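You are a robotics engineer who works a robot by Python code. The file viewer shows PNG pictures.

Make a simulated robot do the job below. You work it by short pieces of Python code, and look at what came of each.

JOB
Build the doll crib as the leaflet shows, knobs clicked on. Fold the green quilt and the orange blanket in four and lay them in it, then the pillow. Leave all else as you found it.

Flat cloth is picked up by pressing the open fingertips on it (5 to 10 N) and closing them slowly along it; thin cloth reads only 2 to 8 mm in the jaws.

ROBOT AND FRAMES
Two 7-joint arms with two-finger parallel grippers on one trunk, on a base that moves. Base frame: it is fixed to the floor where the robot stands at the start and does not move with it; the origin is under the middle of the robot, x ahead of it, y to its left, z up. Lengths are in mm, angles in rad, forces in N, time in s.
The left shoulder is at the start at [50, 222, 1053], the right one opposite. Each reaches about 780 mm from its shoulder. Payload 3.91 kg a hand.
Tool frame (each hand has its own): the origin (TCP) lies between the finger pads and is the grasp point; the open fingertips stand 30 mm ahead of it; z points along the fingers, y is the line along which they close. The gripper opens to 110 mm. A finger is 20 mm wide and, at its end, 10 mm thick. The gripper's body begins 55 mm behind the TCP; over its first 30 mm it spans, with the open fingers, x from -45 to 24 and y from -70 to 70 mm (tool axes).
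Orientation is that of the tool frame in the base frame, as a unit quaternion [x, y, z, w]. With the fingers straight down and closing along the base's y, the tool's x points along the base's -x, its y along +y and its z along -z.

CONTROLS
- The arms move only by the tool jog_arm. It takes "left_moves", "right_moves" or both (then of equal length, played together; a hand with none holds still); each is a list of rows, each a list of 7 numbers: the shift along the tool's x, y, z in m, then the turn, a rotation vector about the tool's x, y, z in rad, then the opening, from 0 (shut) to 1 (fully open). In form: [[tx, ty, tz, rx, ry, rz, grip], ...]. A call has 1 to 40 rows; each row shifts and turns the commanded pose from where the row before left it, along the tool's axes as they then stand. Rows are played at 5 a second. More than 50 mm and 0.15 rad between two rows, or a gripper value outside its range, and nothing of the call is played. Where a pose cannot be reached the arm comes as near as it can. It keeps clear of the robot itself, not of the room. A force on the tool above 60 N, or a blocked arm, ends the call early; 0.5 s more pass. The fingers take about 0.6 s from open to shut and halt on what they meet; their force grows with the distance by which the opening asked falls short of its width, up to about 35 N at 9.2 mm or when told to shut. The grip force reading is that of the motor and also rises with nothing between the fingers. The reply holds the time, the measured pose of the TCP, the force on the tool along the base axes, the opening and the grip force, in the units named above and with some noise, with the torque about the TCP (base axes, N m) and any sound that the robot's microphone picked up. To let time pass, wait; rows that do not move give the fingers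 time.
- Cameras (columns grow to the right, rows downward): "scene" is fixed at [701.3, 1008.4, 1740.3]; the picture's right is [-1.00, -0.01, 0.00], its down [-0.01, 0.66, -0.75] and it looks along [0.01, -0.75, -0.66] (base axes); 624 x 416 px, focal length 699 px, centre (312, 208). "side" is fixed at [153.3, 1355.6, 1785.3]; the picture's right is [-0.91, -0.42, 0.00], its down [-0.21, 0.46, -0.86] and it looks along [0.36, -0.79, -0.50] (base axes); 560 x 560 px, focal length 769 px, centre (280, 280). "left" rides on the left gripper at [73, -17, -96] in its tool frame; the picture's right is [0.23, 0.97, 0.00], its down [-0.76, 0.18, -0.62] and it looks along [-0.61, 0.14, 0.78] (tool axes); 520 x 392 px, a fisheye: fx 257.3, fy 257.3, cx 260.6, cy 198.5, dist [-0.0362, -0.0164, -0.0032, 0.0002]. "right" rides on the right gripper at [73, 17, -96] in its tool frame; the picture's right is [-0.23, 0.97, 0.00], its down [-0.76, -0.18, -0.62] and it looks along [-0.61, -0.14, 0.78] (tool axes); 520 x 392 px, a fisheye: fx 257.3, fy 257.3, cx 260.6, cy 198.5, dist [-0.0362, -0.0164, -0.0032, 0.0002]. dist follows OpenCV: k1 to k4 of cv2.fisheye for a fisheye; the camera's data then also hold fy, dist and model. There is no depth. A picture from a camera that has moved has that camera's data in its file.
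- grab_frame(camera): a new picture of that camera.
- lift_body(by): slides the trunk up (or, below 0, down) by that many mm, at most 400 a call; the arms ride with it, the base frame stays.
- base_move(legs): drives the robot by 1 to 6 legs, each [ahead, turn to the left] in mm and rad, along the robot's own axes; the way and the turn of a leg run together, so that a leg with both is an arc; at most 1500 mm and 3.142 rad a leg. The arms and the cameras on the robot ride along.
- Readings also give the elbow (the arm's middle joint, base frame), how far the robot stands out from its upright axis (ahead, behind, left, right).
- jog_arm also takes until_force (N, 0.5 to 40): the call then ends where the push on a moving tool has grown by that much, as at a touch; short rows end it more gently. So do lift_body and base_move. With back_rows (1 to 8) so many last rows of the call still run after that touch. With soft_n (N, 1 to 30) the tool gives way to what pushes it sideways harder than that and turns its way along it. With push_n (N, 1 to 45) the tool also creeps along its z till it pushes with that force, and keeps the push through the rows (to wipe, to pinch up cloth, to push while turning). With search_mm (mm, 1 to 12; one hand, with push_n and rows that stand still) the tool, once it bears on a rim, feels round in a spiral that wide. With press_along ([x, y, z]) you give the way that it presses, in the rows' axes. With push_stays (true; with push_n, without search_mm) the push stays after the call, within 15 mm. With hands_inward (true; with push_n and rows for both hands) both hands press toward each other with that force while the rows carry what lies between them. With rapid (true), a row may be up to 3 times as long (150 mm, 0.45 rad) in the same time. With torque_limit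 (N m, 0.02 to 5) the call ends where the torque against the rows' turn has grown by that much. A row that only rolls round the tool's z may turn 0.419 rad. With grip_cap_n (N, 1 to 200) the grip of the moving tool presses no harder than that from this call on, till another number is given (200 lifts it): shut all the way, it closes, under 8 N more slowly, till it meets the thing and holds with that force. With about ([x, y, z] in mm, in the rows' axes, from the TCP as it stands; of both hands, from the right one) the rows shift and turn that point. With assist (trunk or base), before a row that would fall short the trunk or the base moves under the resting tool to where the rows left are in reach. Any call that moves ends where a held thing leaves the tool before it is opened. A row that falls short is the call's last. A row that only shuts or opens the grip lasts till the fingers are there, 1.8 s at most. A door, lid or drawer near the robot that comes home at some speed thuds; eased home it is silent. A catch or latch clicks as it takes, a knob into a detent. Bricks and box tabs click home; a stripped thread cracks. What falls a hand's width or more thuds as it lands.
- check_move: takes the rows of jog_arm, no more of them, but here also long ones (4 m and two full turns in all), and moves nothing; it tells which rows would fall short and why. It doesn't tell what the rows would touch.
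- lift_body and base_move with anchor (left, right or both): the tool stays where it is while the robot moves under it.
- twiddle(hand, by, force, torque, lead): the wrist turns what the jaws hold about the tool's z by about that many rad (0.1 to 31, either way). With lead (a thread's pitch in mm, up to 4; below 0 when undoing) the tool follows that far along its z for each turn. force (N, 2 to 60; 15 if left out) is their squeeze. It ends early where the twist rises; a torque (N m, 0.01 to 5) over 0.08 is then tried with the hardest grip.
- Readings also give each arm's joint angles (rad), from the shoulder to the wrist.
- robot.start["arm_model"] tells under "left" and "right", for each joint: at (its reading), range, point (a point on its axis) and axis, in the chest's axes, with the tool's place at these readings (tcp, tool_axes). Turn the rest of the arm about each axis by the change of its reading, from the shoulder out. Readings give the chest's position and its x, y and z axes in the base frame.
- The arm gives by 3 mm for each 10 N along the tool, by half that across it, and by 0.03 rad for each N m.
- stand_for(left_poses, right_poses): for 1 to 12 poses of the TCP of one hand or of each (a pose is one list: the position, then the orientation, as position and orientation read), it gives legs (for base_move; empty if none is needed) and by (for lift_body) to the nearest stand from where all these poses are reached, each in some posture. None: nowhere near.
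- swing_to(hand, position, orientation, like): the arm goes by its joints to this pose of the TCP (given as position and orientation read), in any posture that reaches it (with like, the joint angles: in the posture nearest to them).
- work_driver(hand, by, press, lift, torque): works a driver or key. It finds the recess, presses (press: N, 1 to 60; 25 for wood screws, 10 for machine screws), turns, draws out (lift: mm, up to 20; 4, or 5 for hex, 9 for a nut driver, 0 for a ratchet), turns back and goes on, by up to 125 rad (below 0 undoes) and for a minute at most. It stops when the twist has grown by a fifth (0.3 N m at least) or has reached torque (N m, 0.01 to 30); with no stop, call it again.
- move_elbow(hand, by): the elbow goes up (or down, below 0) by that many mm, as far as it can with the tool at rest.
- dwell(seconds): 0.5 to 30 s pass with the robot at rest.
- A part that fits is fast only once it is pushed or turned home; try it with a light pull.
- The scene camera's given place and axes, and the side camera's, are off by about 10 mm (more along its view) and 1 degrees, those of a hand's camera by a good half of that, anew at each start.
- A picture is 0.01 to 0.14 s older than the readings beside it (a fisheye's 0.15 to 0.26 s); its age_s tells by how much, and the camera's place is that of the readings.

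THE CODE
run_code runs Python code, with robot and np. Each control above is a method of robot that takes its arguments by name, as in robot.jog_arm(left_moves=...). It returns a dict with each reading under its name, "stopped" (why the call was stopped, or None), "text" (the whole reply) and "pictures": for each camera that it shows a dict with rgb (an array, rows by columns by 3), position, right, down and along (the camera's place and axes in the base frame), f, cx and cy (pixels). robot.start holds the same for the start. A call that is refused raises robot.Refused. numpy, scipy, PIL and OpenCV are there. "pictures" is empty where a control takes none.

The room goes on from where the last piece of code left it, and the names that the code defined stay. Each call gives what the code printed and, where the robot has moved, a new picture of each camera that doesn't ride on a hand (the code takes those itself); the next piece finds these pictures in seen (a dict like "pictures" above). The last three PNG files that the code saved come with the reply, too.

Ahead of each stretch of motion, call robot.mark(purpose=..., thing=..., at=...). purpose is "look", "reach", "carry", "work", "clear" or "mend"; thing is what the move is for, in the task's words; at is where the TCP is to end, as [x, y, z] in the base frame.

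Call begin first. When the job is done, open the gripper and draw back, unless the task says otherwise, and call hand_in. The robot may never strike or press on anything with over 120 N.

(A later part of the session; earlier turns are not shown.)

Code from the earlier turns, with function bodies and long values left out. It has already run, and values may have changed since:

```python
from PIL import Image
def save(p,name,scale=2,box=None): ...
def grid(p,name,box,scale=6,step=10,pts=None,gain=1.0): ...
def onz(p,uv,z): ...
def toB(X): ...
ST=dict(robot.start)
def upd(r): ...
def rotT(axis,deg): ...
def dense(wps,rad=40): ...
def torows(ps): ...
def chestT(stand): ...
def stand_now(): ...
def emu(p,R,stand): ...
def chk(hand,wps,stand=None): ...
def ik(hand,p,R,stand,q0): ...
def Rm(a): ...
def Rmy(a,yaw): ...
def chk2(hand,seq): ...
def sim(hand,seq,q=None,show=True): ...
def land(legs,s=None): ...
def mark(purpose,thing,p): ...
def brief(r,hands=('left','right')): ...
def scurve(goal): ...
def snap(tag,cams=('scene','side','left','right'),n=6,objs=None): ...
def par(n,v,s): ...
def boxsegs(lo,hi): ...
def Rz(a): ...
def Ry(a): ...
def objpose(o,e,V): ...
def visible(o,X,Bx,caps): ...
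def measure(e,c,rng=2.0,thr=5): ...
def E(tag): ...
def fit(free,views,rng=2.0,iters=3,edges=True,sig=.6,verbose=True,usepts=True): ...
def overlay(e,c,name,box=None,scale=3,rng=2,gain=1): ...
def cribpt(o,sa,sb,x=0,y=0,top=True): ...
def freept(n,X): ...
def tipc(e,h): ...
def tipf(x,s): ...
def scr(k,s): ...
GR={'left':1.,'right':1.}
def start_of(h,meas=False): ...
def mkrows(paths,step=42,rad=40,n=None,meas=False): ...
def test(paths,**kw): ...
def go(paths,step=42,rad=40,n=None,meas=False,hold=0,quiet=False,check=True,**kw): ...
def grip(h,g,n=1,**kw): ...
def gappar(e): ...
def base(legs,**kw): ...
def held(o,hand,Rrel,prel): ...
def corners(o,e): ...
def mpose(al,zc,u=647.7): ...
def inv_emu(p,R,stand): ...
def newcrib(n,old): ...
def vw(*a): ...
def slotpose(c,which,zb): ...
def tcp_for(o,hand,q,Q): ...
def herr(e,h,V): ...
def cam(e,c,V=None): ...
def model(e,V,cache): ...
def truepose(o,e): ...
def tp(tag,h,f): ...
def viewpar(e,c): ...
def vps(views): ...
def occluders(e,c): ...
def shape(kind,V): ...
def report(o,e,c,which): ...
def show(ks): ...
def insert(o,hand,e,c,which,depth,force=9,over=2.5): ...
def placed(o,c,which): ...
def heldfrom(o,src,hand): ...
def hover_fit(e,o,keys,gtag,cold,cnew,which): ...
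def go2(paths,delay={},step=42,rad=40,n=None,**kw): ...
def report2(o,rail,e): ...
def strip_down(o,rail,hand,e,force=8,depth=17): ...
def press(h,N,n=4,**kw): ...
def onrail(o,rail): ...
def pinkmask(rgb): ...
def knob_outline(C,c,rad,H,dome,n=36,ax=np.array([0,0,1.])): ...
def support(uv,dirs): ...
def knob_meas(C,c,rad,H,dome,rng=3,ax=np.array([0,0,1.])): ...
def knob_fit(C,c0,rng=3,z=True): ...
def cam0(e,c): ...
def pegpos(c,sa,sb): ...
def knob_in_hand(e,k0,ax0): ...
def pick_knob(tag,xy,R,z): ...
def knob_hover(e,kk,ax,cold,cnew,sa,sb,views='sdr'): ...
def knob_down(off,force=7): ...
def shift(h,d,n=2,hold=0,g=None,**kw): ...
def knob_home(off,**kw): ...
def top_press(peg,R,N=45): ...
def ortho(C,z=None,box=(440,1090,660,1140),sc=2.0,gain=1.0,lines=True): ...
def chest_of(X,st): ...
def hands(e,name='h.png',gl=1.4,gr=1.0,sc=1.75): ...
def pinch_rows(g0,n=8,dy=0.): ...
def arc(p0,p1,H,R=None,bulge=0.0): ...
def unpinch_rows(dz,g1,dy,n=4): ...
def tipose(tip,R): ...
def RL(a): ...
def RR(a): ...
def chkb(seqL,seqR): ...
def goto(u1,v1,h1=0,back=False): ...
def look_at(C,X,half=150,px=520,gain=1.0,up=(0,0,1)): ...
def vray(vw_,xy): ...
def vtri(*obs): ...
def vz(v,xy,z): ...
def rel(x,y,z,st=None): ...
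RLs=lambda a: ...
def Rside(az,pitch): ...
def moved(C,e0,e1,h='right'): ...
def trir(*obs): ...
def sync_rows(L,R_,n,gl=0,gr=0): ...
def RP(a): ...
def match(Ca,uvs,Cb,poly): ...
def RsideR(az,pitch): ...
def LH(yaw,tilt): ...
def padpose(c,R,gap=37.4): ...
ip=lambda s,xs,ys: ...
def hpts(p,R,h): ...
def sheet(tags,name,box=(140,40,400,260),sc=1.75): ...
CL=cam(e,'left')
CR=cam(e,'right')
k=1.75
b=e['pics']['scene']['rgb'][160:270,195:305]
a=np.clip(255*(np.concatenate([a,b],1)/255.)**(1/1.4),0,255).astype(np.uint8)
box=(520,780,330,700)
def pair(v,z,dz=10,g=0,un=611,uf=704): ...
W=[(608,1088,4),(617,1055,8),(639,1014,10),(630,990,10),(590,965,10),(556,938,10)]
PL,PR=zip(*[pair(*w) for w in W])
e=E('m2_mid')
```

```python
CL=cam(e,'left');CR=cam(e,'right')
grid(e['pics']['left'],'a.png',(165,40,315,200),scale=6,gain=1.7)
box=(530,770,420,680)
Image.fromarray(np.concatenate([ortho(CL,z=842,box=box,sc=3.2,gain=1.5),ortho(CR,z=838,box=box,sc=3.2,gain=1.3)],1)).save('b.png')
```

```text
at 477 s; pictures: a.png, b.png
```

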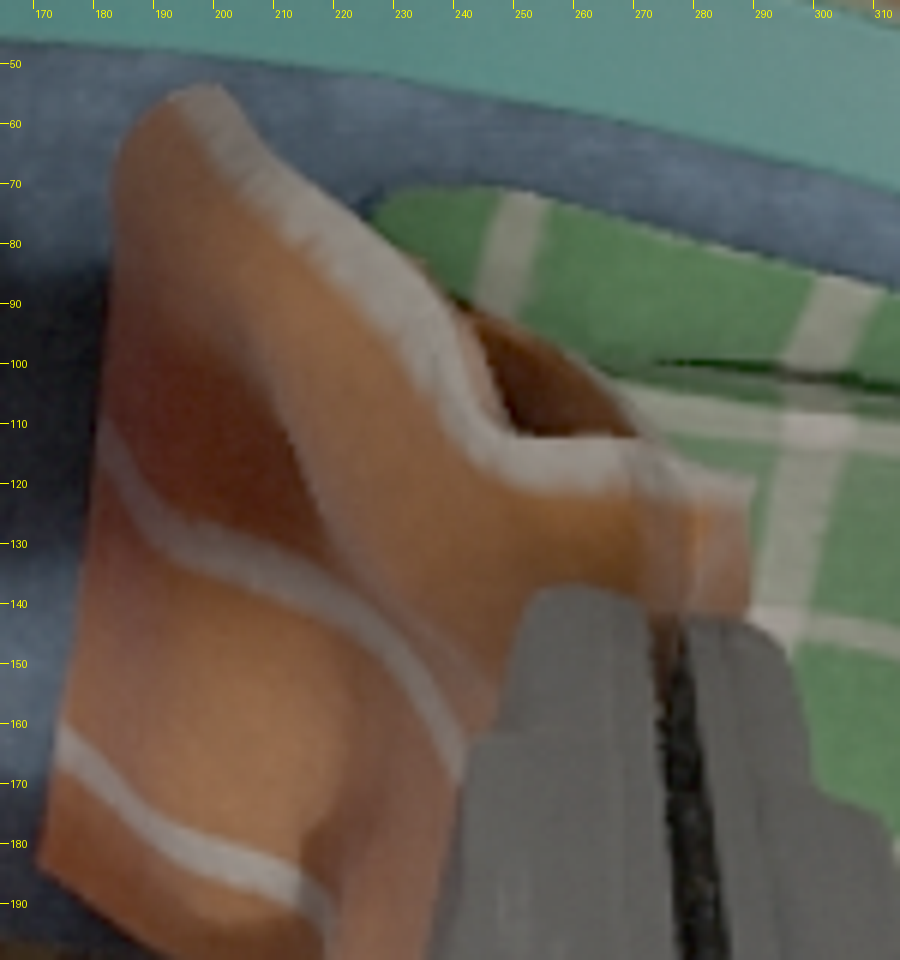

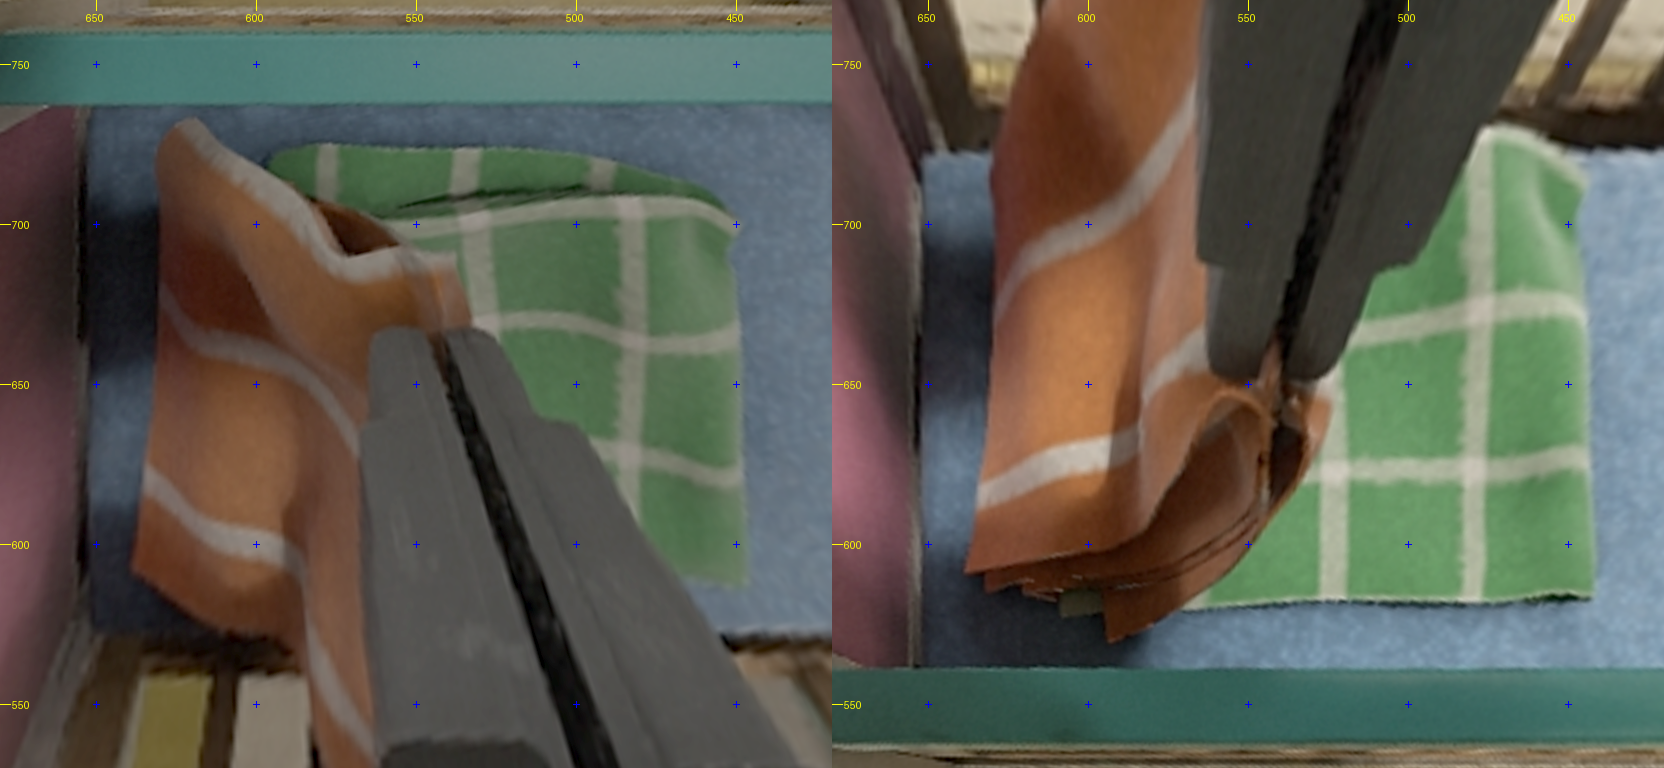

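```python
W=[(516,903,10),(492,886,10),(480,882,10)]
PL,PR=zip(*[pair(*w) for w in W])
r=go({'left':list(PL),'right':list(PR)},step=14,rad=10,hold=1)
snap('m2_down');e=E('m2_down');hands(e,'h.png',gl=1.5,gr=1.3)
CL=cam(e,'left');CR=cam(e,'right');box=(530,770,400,660)
Image.fromarray(np.concatenate([ortho(CL,z=850,box=box,sc=3.2,gain=1.5),ortho(CR,z=843,box=box,sc=3.2,gain=1.3)],1)).save('b.png')
```

```text
t 479.1 stopped: None
  left [706.8 481.2 892.2] z [-0.125, 0.004, -0.992] x [0.992, -0.002, -0.125] F [-2.2  0.2  2.2] M [0.   0.26 0.11] gap 1.9 35.5 q [1.499, -0.03, -1.728, 1.134, 1.688, -1.452, -1.97]
  right [607.3 480.1 882.4] z [0.123, 0.004, -0.992] x [-0.992, 0.005, -0.123] F [ 2.3 -0.4  0.8] M [-0.01  0.13  0.04] gap 2.6 35.3 q [1.861, 0.346, -2.173, 2.079, -1.705, 1.016, -1.435]
  > left joints allow a turn about the tool's z of: [1.047, -5.061]
  > right joints allow a turn about the tool's z of: [4.538, -1.571]
at 479 s; pictures: scene, side, h.png, b.png
```

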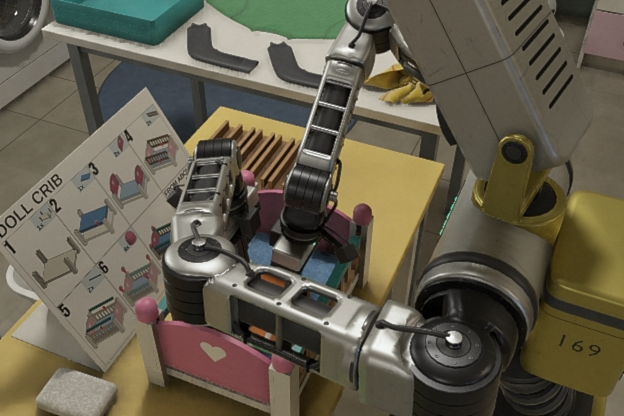

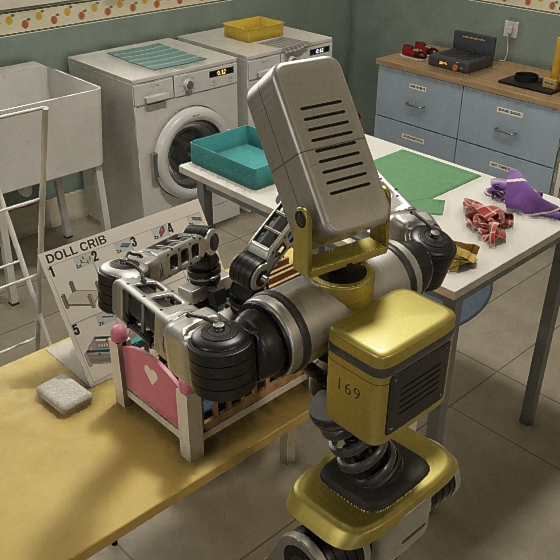

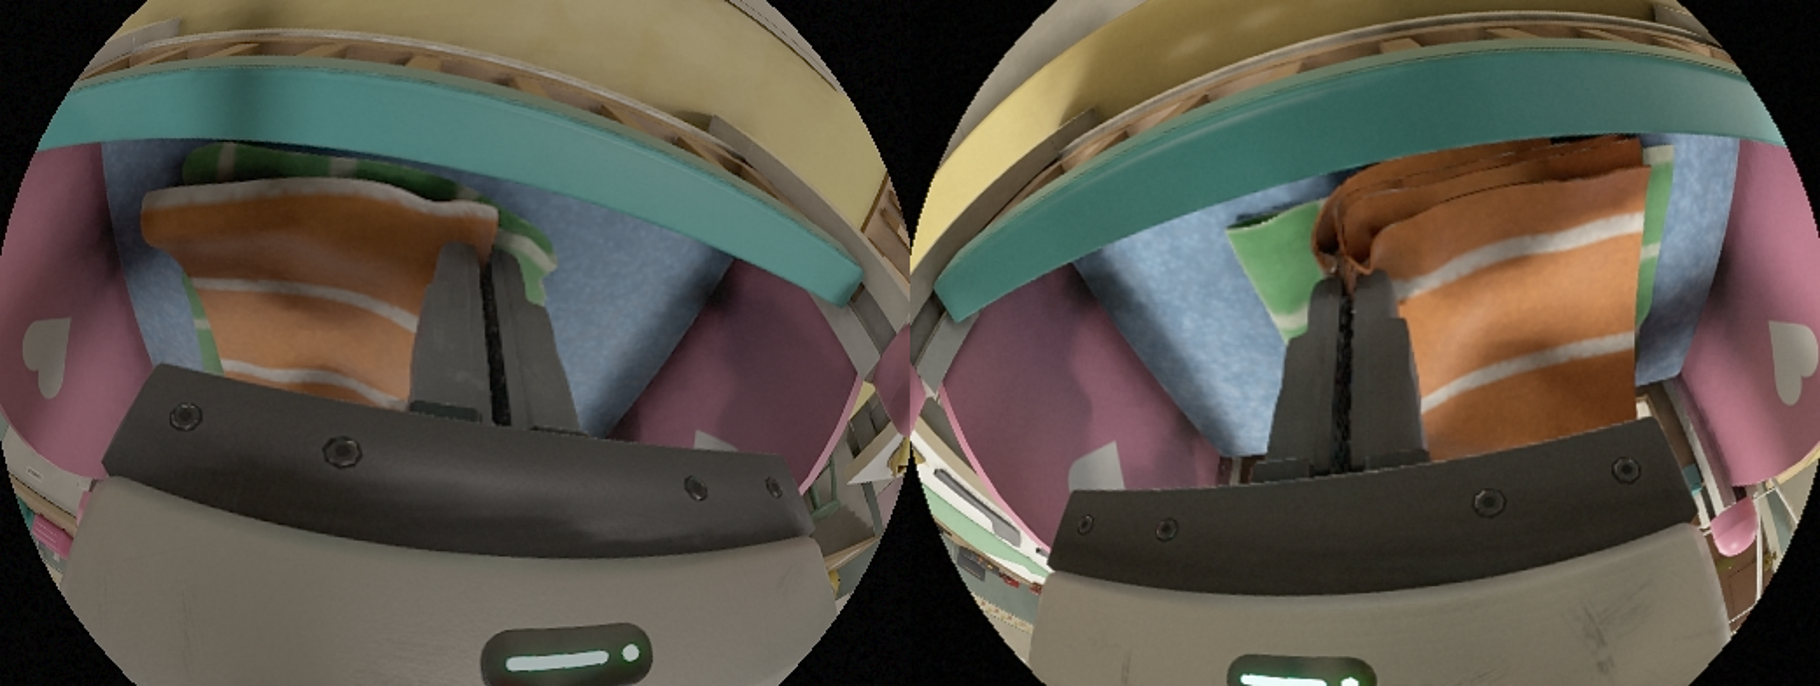

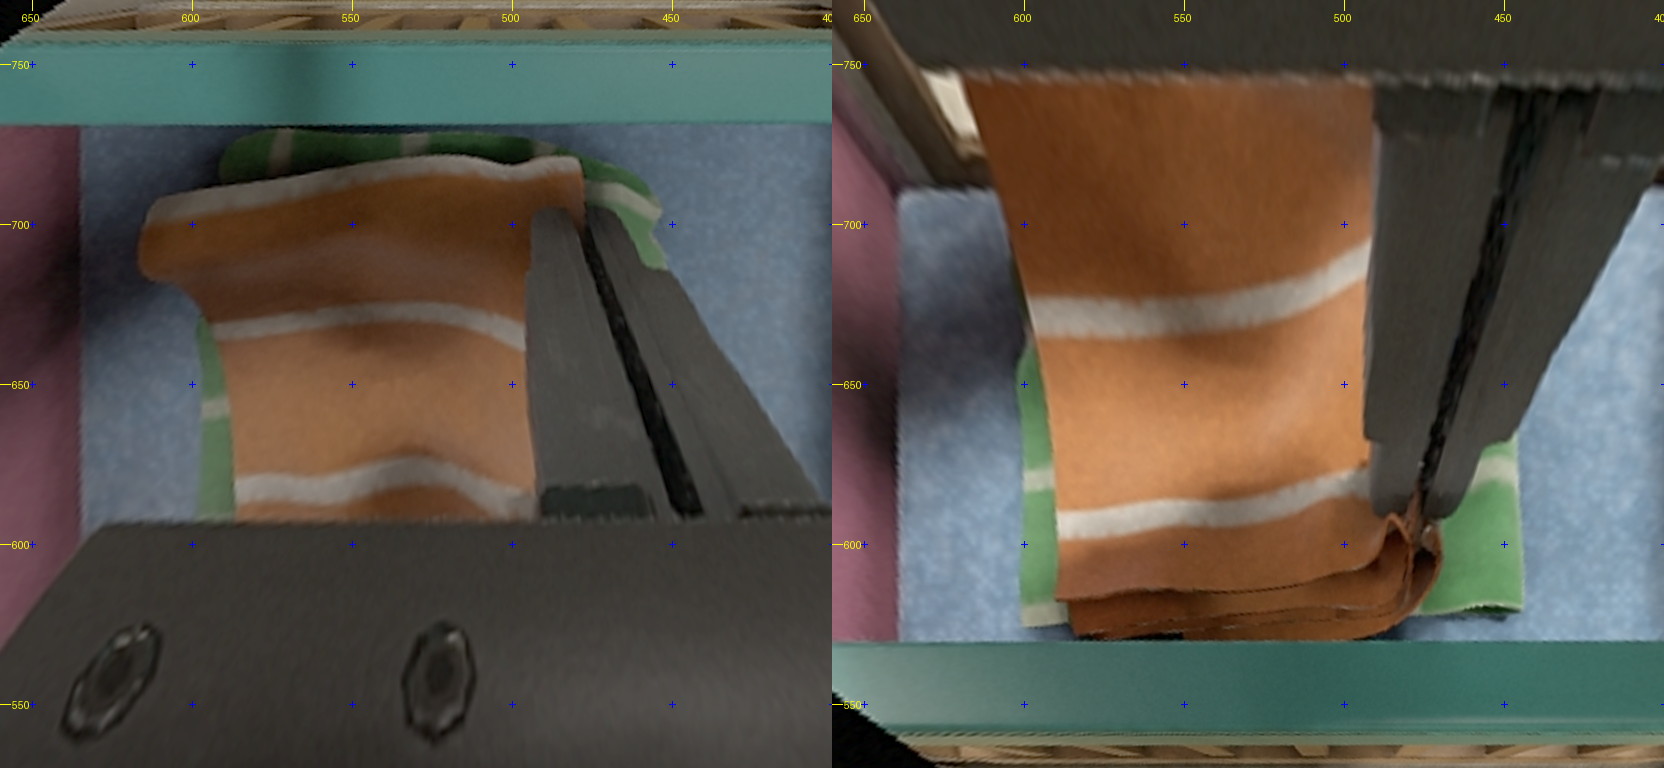

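```python
W=[(472,884,10,.1),(463,889,10,.2),(454,898,10,.28)]
PL,PR=zip(*[pair(*w) for w in W])
mark('clear','orange blanket',PL[-1][0])
r=go({'left':list(PL),'right':list(PR)},n=5,rad=4,hold=2)
snap('m2_open',cams=('left','right'));e=E('m2_open');hands(e,'h.png',gl=1.5,gr=1.3)
```

```text
t 480.9 stopped: None
  left [708.  455.6 908.5] z [-0.122, -0.001, -0.993] x [0.993, -0.005, -0.122] F [0.4 1.4 3.1] M [-0.14  0.1  -0.01] gap 31.2 0.1 q [1.515, -0.113, -1.716, 1.038, 1.707, -1.47, -1.984]
  right [606.8 453.9 898.3] z [0.127, -0.003, -0.992] x [-0.992, -0.004, -0.127] F [ 0.4  0.3 -0.1] M [ 0.03  0.15 -0.04] gap 31.7 0.0 q [1.908, 0.44, -2.19, 2.14, -1.698, 1.025, -1.492]
  > left joints allow a turn about the tool's z of: [0.873, -5.061]
  > right joints allow a turn about the tool's z of: [4.538, -1.396]
at 481 s; pictures: scene, side, h.png
```

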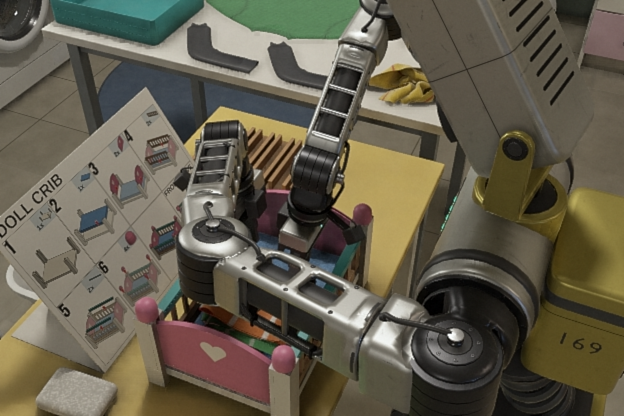

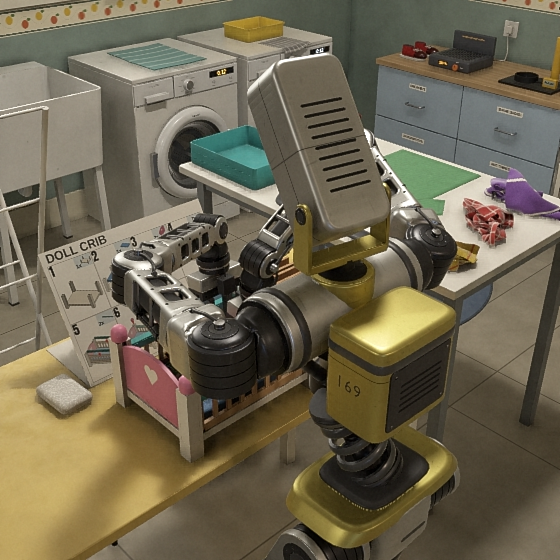

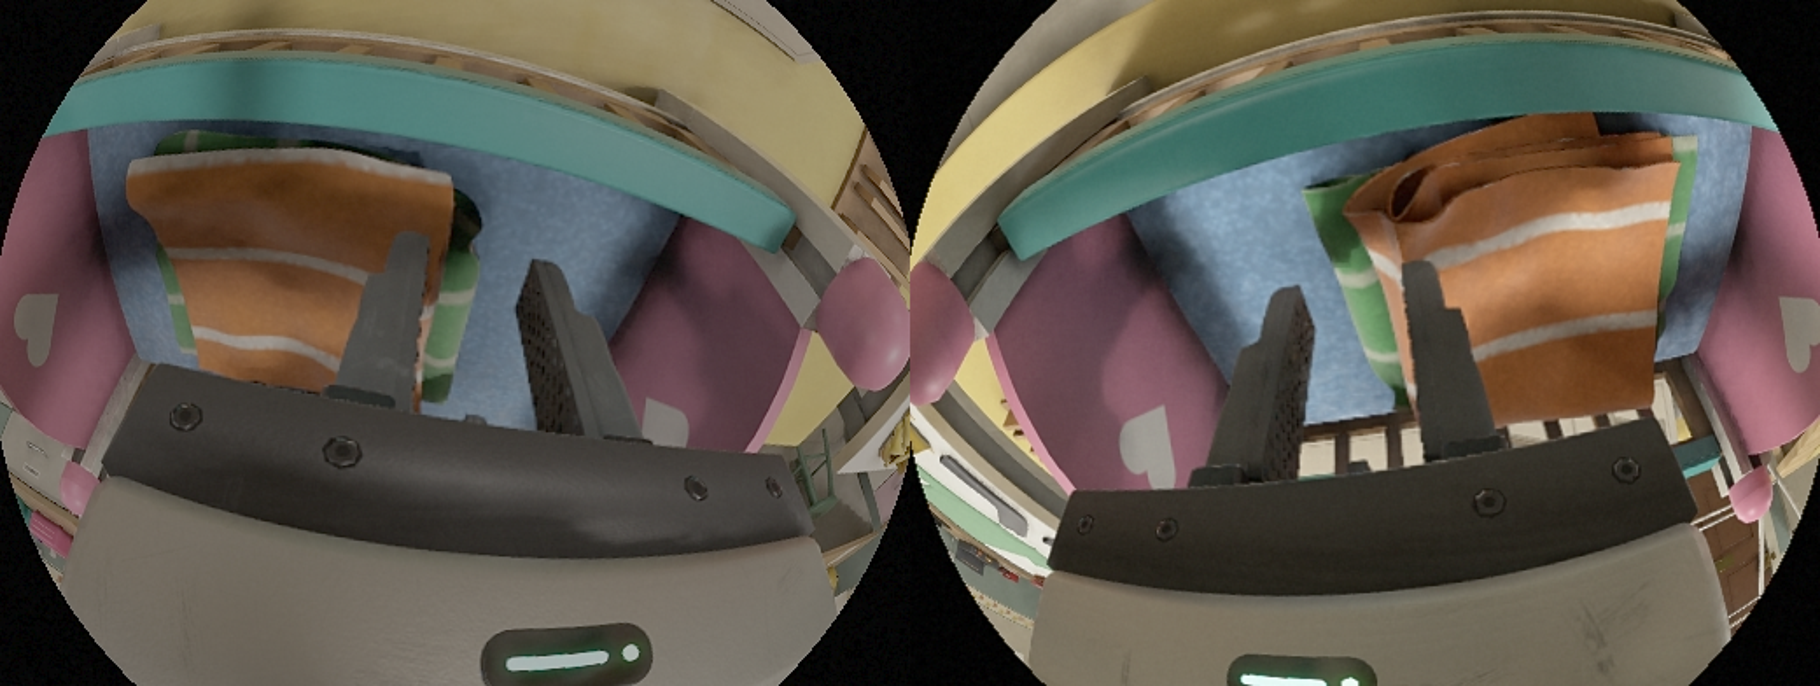

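```python
pl=[((709,455,950),RL(7),.28),((716,480,1012),RL(5),.4),((745,580,1020),RP(2),.6)]
pr=[((605,453,940),RR(7),.28),((598,440,1005),RR(7),.35),((570,380,1030),RR(7),.45)]
mark('reach','pillow',(848,762,793))
r=go({'left':pl,'right':pr},step=34,rad=25,hold=1)
snap('m2_done');e=E('m2_done');hands(e,'h.png',gl=1.5,gr=1.3)
CL=cam(e,'left');CR=cam(e,'right');box=(530,770,400,660)
Image.fromarray(np.concatenate([ortho(CL,z=848,box=box,sc=3.2,gain=1.5),ortho(CR,z=843,box=box,sc=3.2,gain=1.3)],1)).save('b.png')
```

```text
t 482.9 stopped: None
  left [ 745.   580.8 1020.1] z [0.035, -0.001, -0.999] x [0.999, -0.002, 0.035] F [-0.1 -0.5  1.6] M [-0.01 -0.2   0.06] gap 66.0 0.0 q [1.74, 0.3, -1.628, 1.417, 1.7, -1.571, -2.009]
  right [ 568.8  379.8 1030.4] z [0.128, 0.003, -0.992] x [-0.992, -0.005, -0.128] F [ 1.2 -0.4 -0.3] M [-0.07  0.4  -0.07] gap 48.0 0.1 q [2.271, 0.857, -2.044, 2.374, -1.325, 1.295, -1.773]
  > left joints allow a turn about the tool's z of: [0.873, -5.061]
  > right joints allow a turn about the tool's z of: [4.887, -1.222]
at 483 s; pictures: scene, side, h.png, b.png
```

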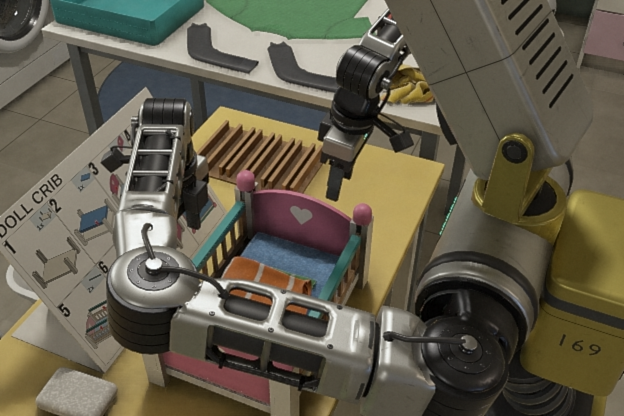

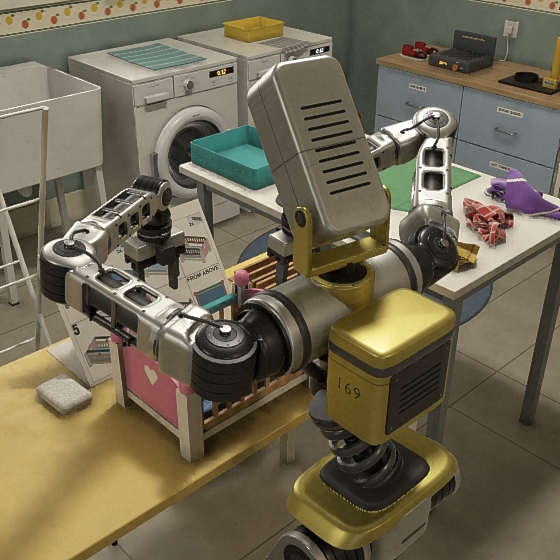

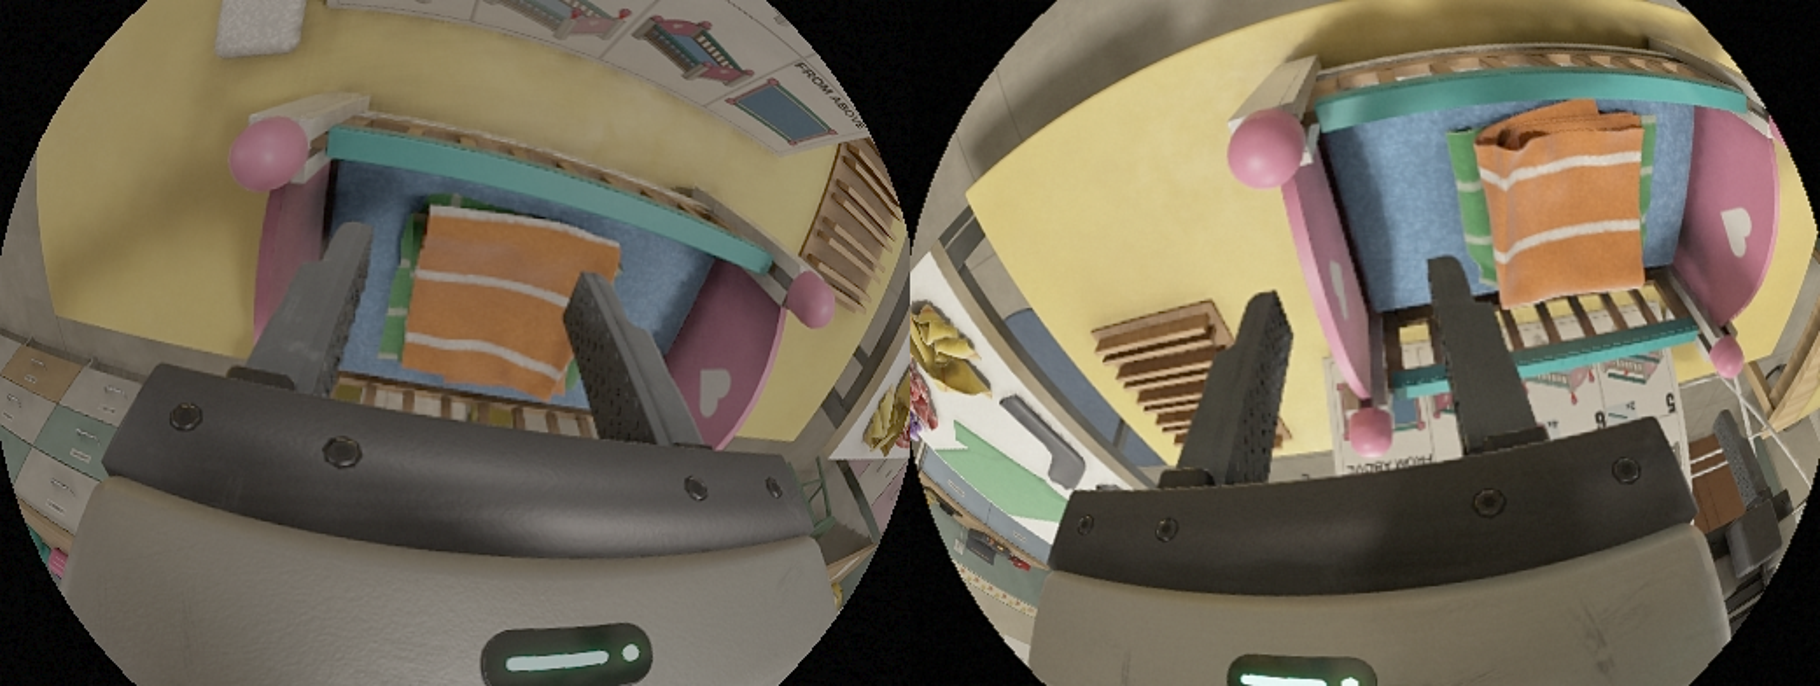

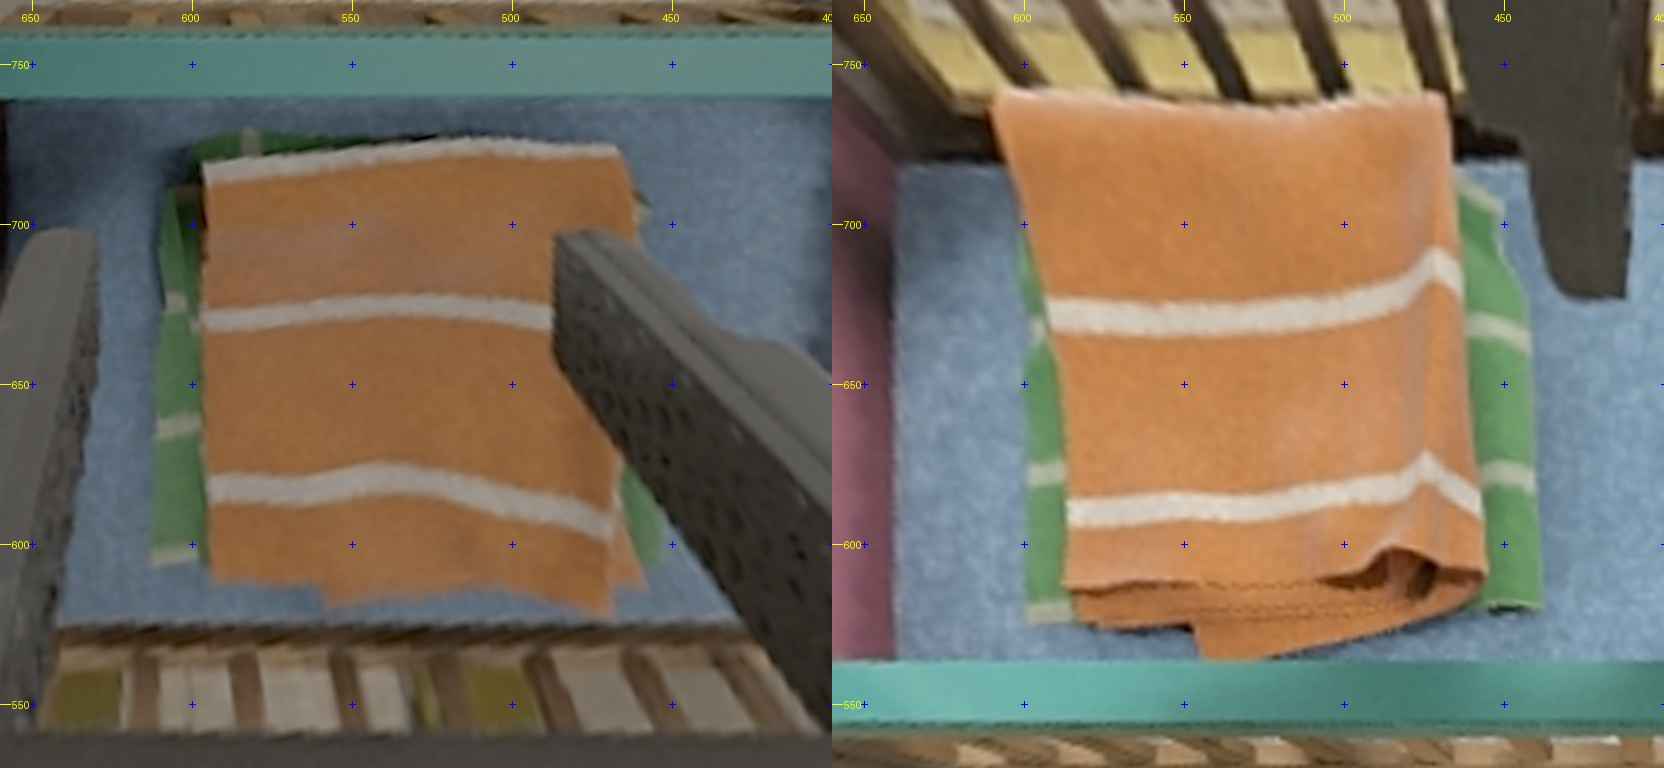

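```python
pl=[((812,745,1012),RP(8),.8),((828,765,890),RP(12),.82)]
mark('reach','pillow',(845,762,793))
r=go({'left':pl},step=42,rad=50,hold=1)
snap('p_pre');e=E('p_pre');hands(e,'h.png',gl=1.5,gr=1.3)
CL=cam(e,'left');CS=cam(e,'side');CC=cam(e,'scene');box=(760,960,660,860)
Image.fromarray(np.concatenate([ortho(CL,z=759,box=box,sc=4,gain=1.5),ortho(CL,z=778,box=box,sc=4,gain=1.5)],1)).save('b.png')
```

```text
t 485.1 stopped: None
  left [827.8 764.6 890. ] z [0.209, -0.001, -0.978] x [0.978, 0.004, 0.209] F [-1.7  1.8  2.4] M [-0.15 -0.18  0.16] gap 88.8 0.0 q [1.52, 0.66, -1.759, 1.344, 1.435, -1.19, -2.386]
  > left joints allow a turn about the tool's z of: [0.524, -5.411]
at 485 s; pictures: scene, side, h.png, b.png
```

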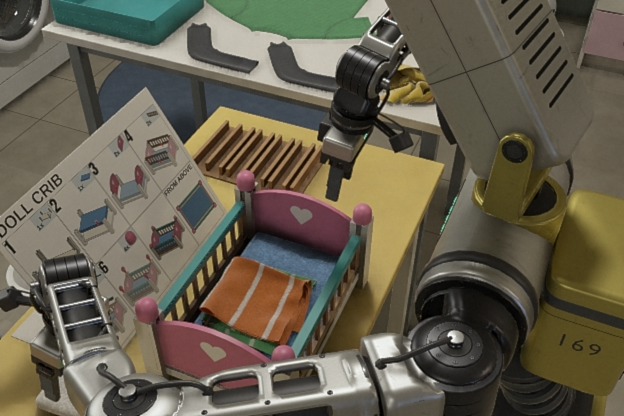

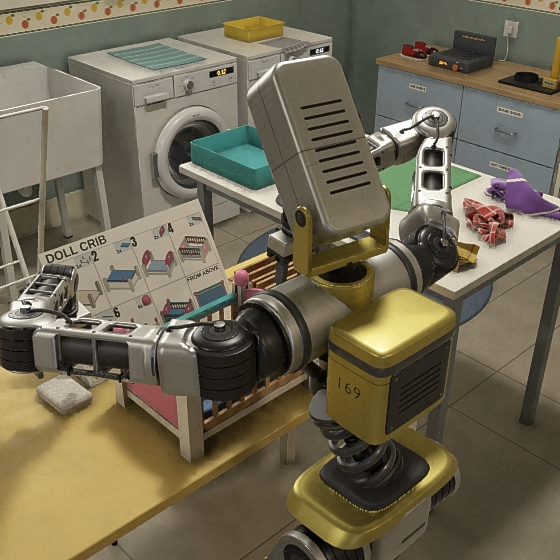

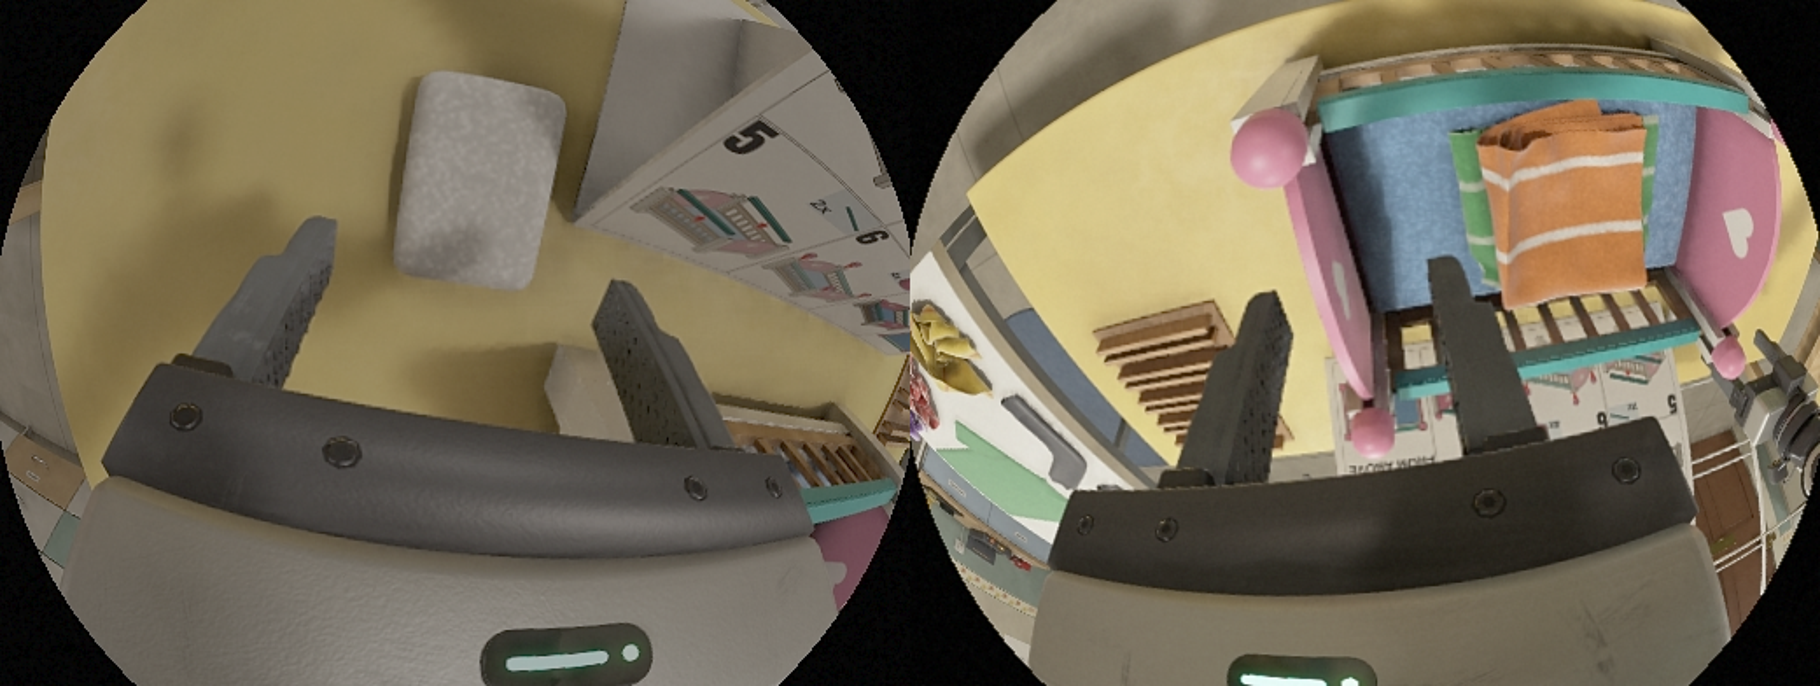

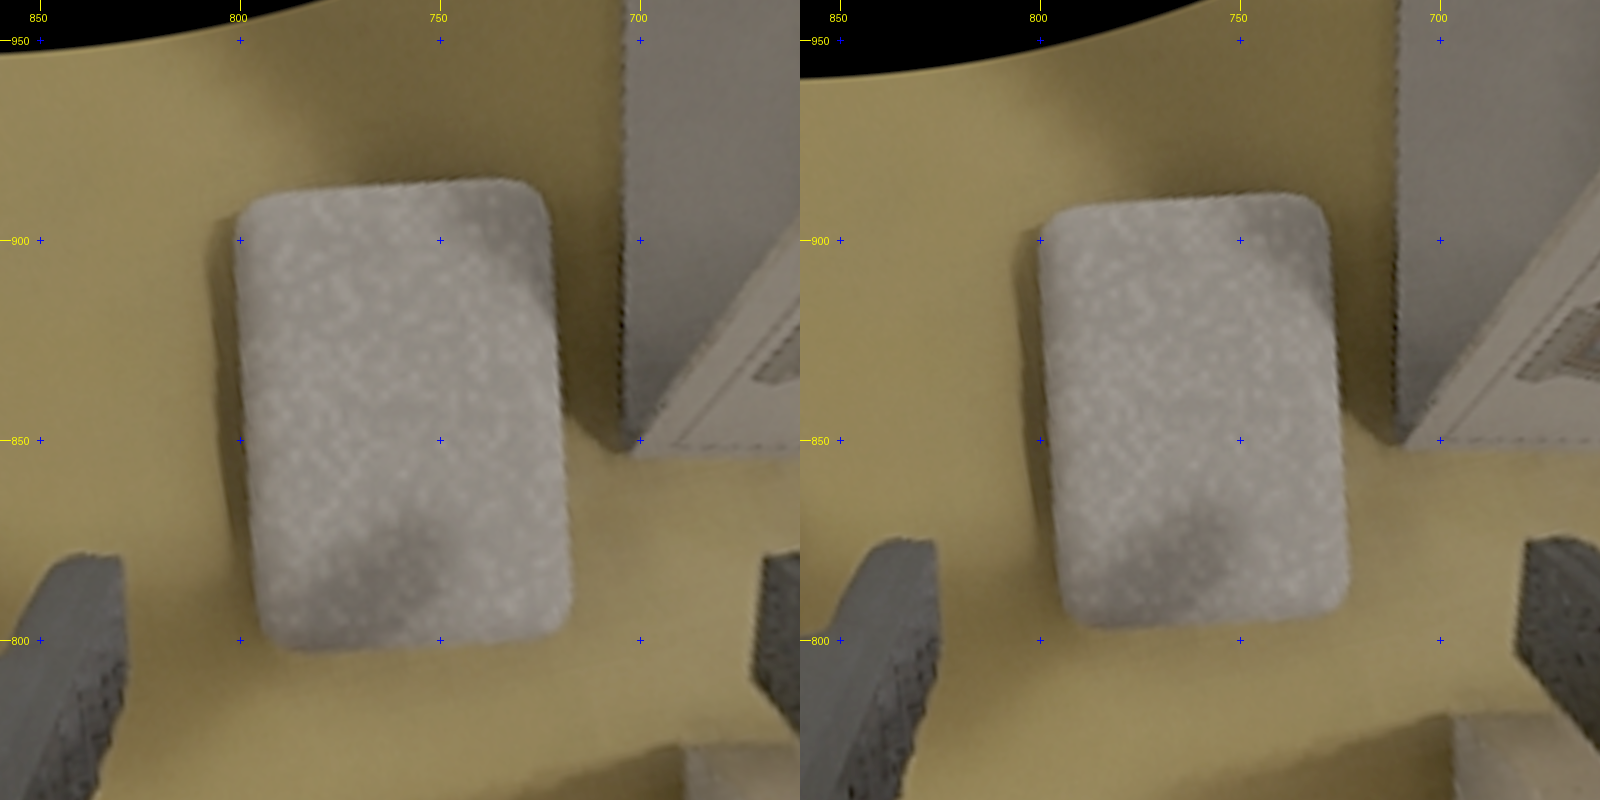

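```python
Rp=rotT([0,0,1],3)@RP(12)
a=tipose((839,761.5,810),Rp);b=tipose((843,761,765),Rp)
mark('reach','pillow',b[0])
r=go({'left':[(*a,.79),(*b,.79)]},step=22,rad=10,hold=1)
r=upd(robot.jog_arm(left_moves=[[0,0,0,0,0,0,0]],grip_cap_n=10));GR['left']=0;brief(r,['left'])
snap('p_grip',cams=('left',));e=E('p_grip');save(np.clip(255*(e['pics']['left']['rgb']/255.)**(1/1.5),0,255).astype(np.uint8),'a.png',2)
```

```text
t 486.8 stopped: None
  left [836.6 760.5 793.9] z [0.206, 0.009, -0.979] x [0.977, 0.05, 0.206] F [0.4 0.6 2.1] M [0.01 0.09 0.03] gap 88.8 0.1 q [1.346, 0.534, -1.806, 1.121, 1.389, -1.016, -2.384]
  > left joints allow a turn about the tool's z of: [0.524, -5.411]
t 488.5 stopped: None
  left [836.7 760.2 794.4] z [0.206, 0.009, -0.979] x [0.977, 0.05, 0.206] F [0.5 0.6 2.2] M [-0.01  0.08  0.01] gap 69.4 3.9 q [1.347, 0.534, -1.805, 1.122, 1.389, -1.018, -2.384]
  > left joints allow a turn about the tool's z of: [0.524, -5.411]
at 489 s; pictures: scene, side, a.png
```

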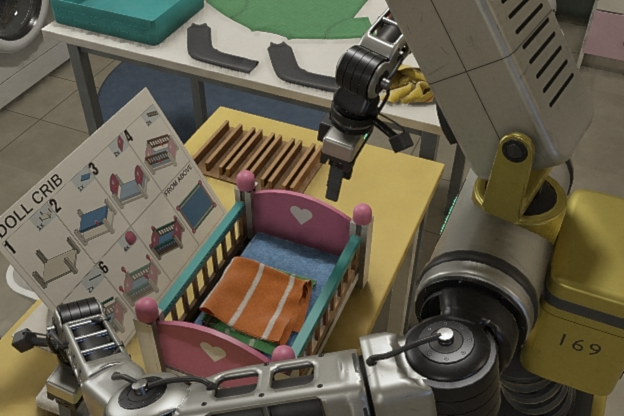

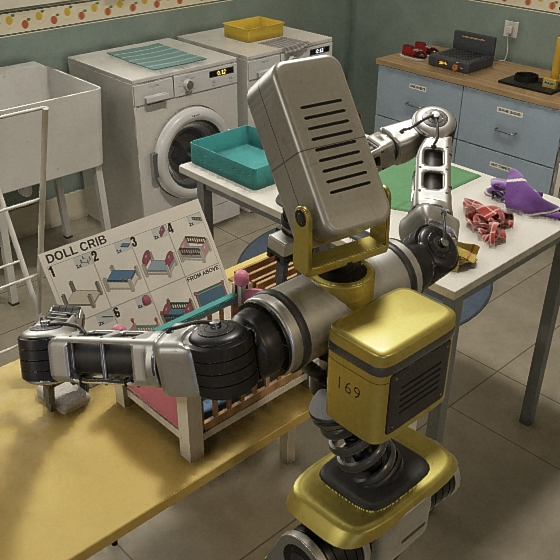

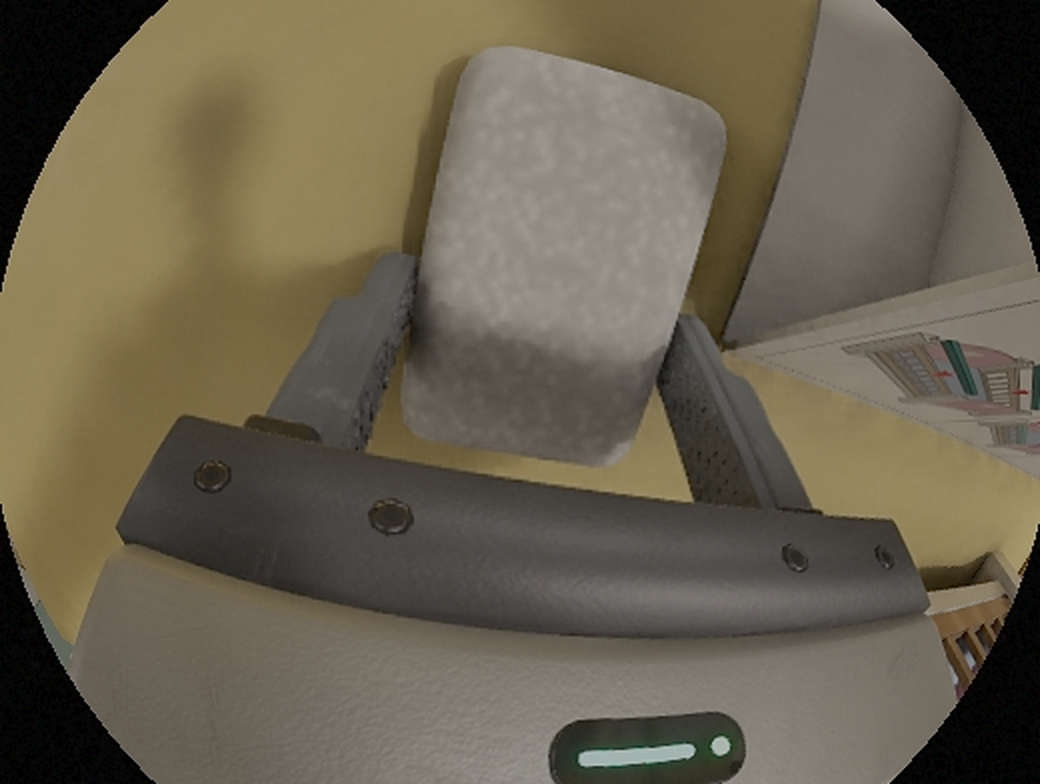

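```python
r=upd(robot.dwell(seconds=.5));print(ST['left_finger_gap'],ST['left_finger_force'])
pl=[((829,763,880),Rp,0),((812,752,1018),RP(12),0),((640,548,1018),RP(16),0),(*tipose((634,538,885),RP(17)),0)]
pr=[((560,270,1050),RR(7),.45)]
mark('carry','pillow',tipose((634,538,846),RP(17))[0])
r=go({'left':pl,'right':pr},step=36,rad=45,hold=1)
snap('p_over');e=E('p_over');hands(e,'h.png',gl=1.5,gr=1.3)
```

```text
65.5 6.8
t 493.3 stopped: None
  left [625.5 538.1 914. ] z [0.285, -0.002, -0.959] x [0.959, 0.002, 0.285] F [-1.2  0.9  4.4] M [-0.11  0.08  0.18] gap 47.5 6.6 q [1.632, 0.237, -1.829, 1.986, 1.236, -1.386, -1.311]
  right [ 560.6  269.6 1049.9] z [0.126, 0.0, -0.992] x [-0.992, -0.004, -0.126] F [-0.7  0.1  0.7] M [-0.01  0.14  0.02] gap 48.0 0.1 q [2.4, 1.33, -2.096, 2.377, -1.346, 1.567, -2.161]
  > left joints allow a turn about the tool's z of: [1.745, -4.712]
  > right joints allow a turn about the tool's z of: [5.061, -0.873]
at 493 s; pictures: scene, side, h.png
```

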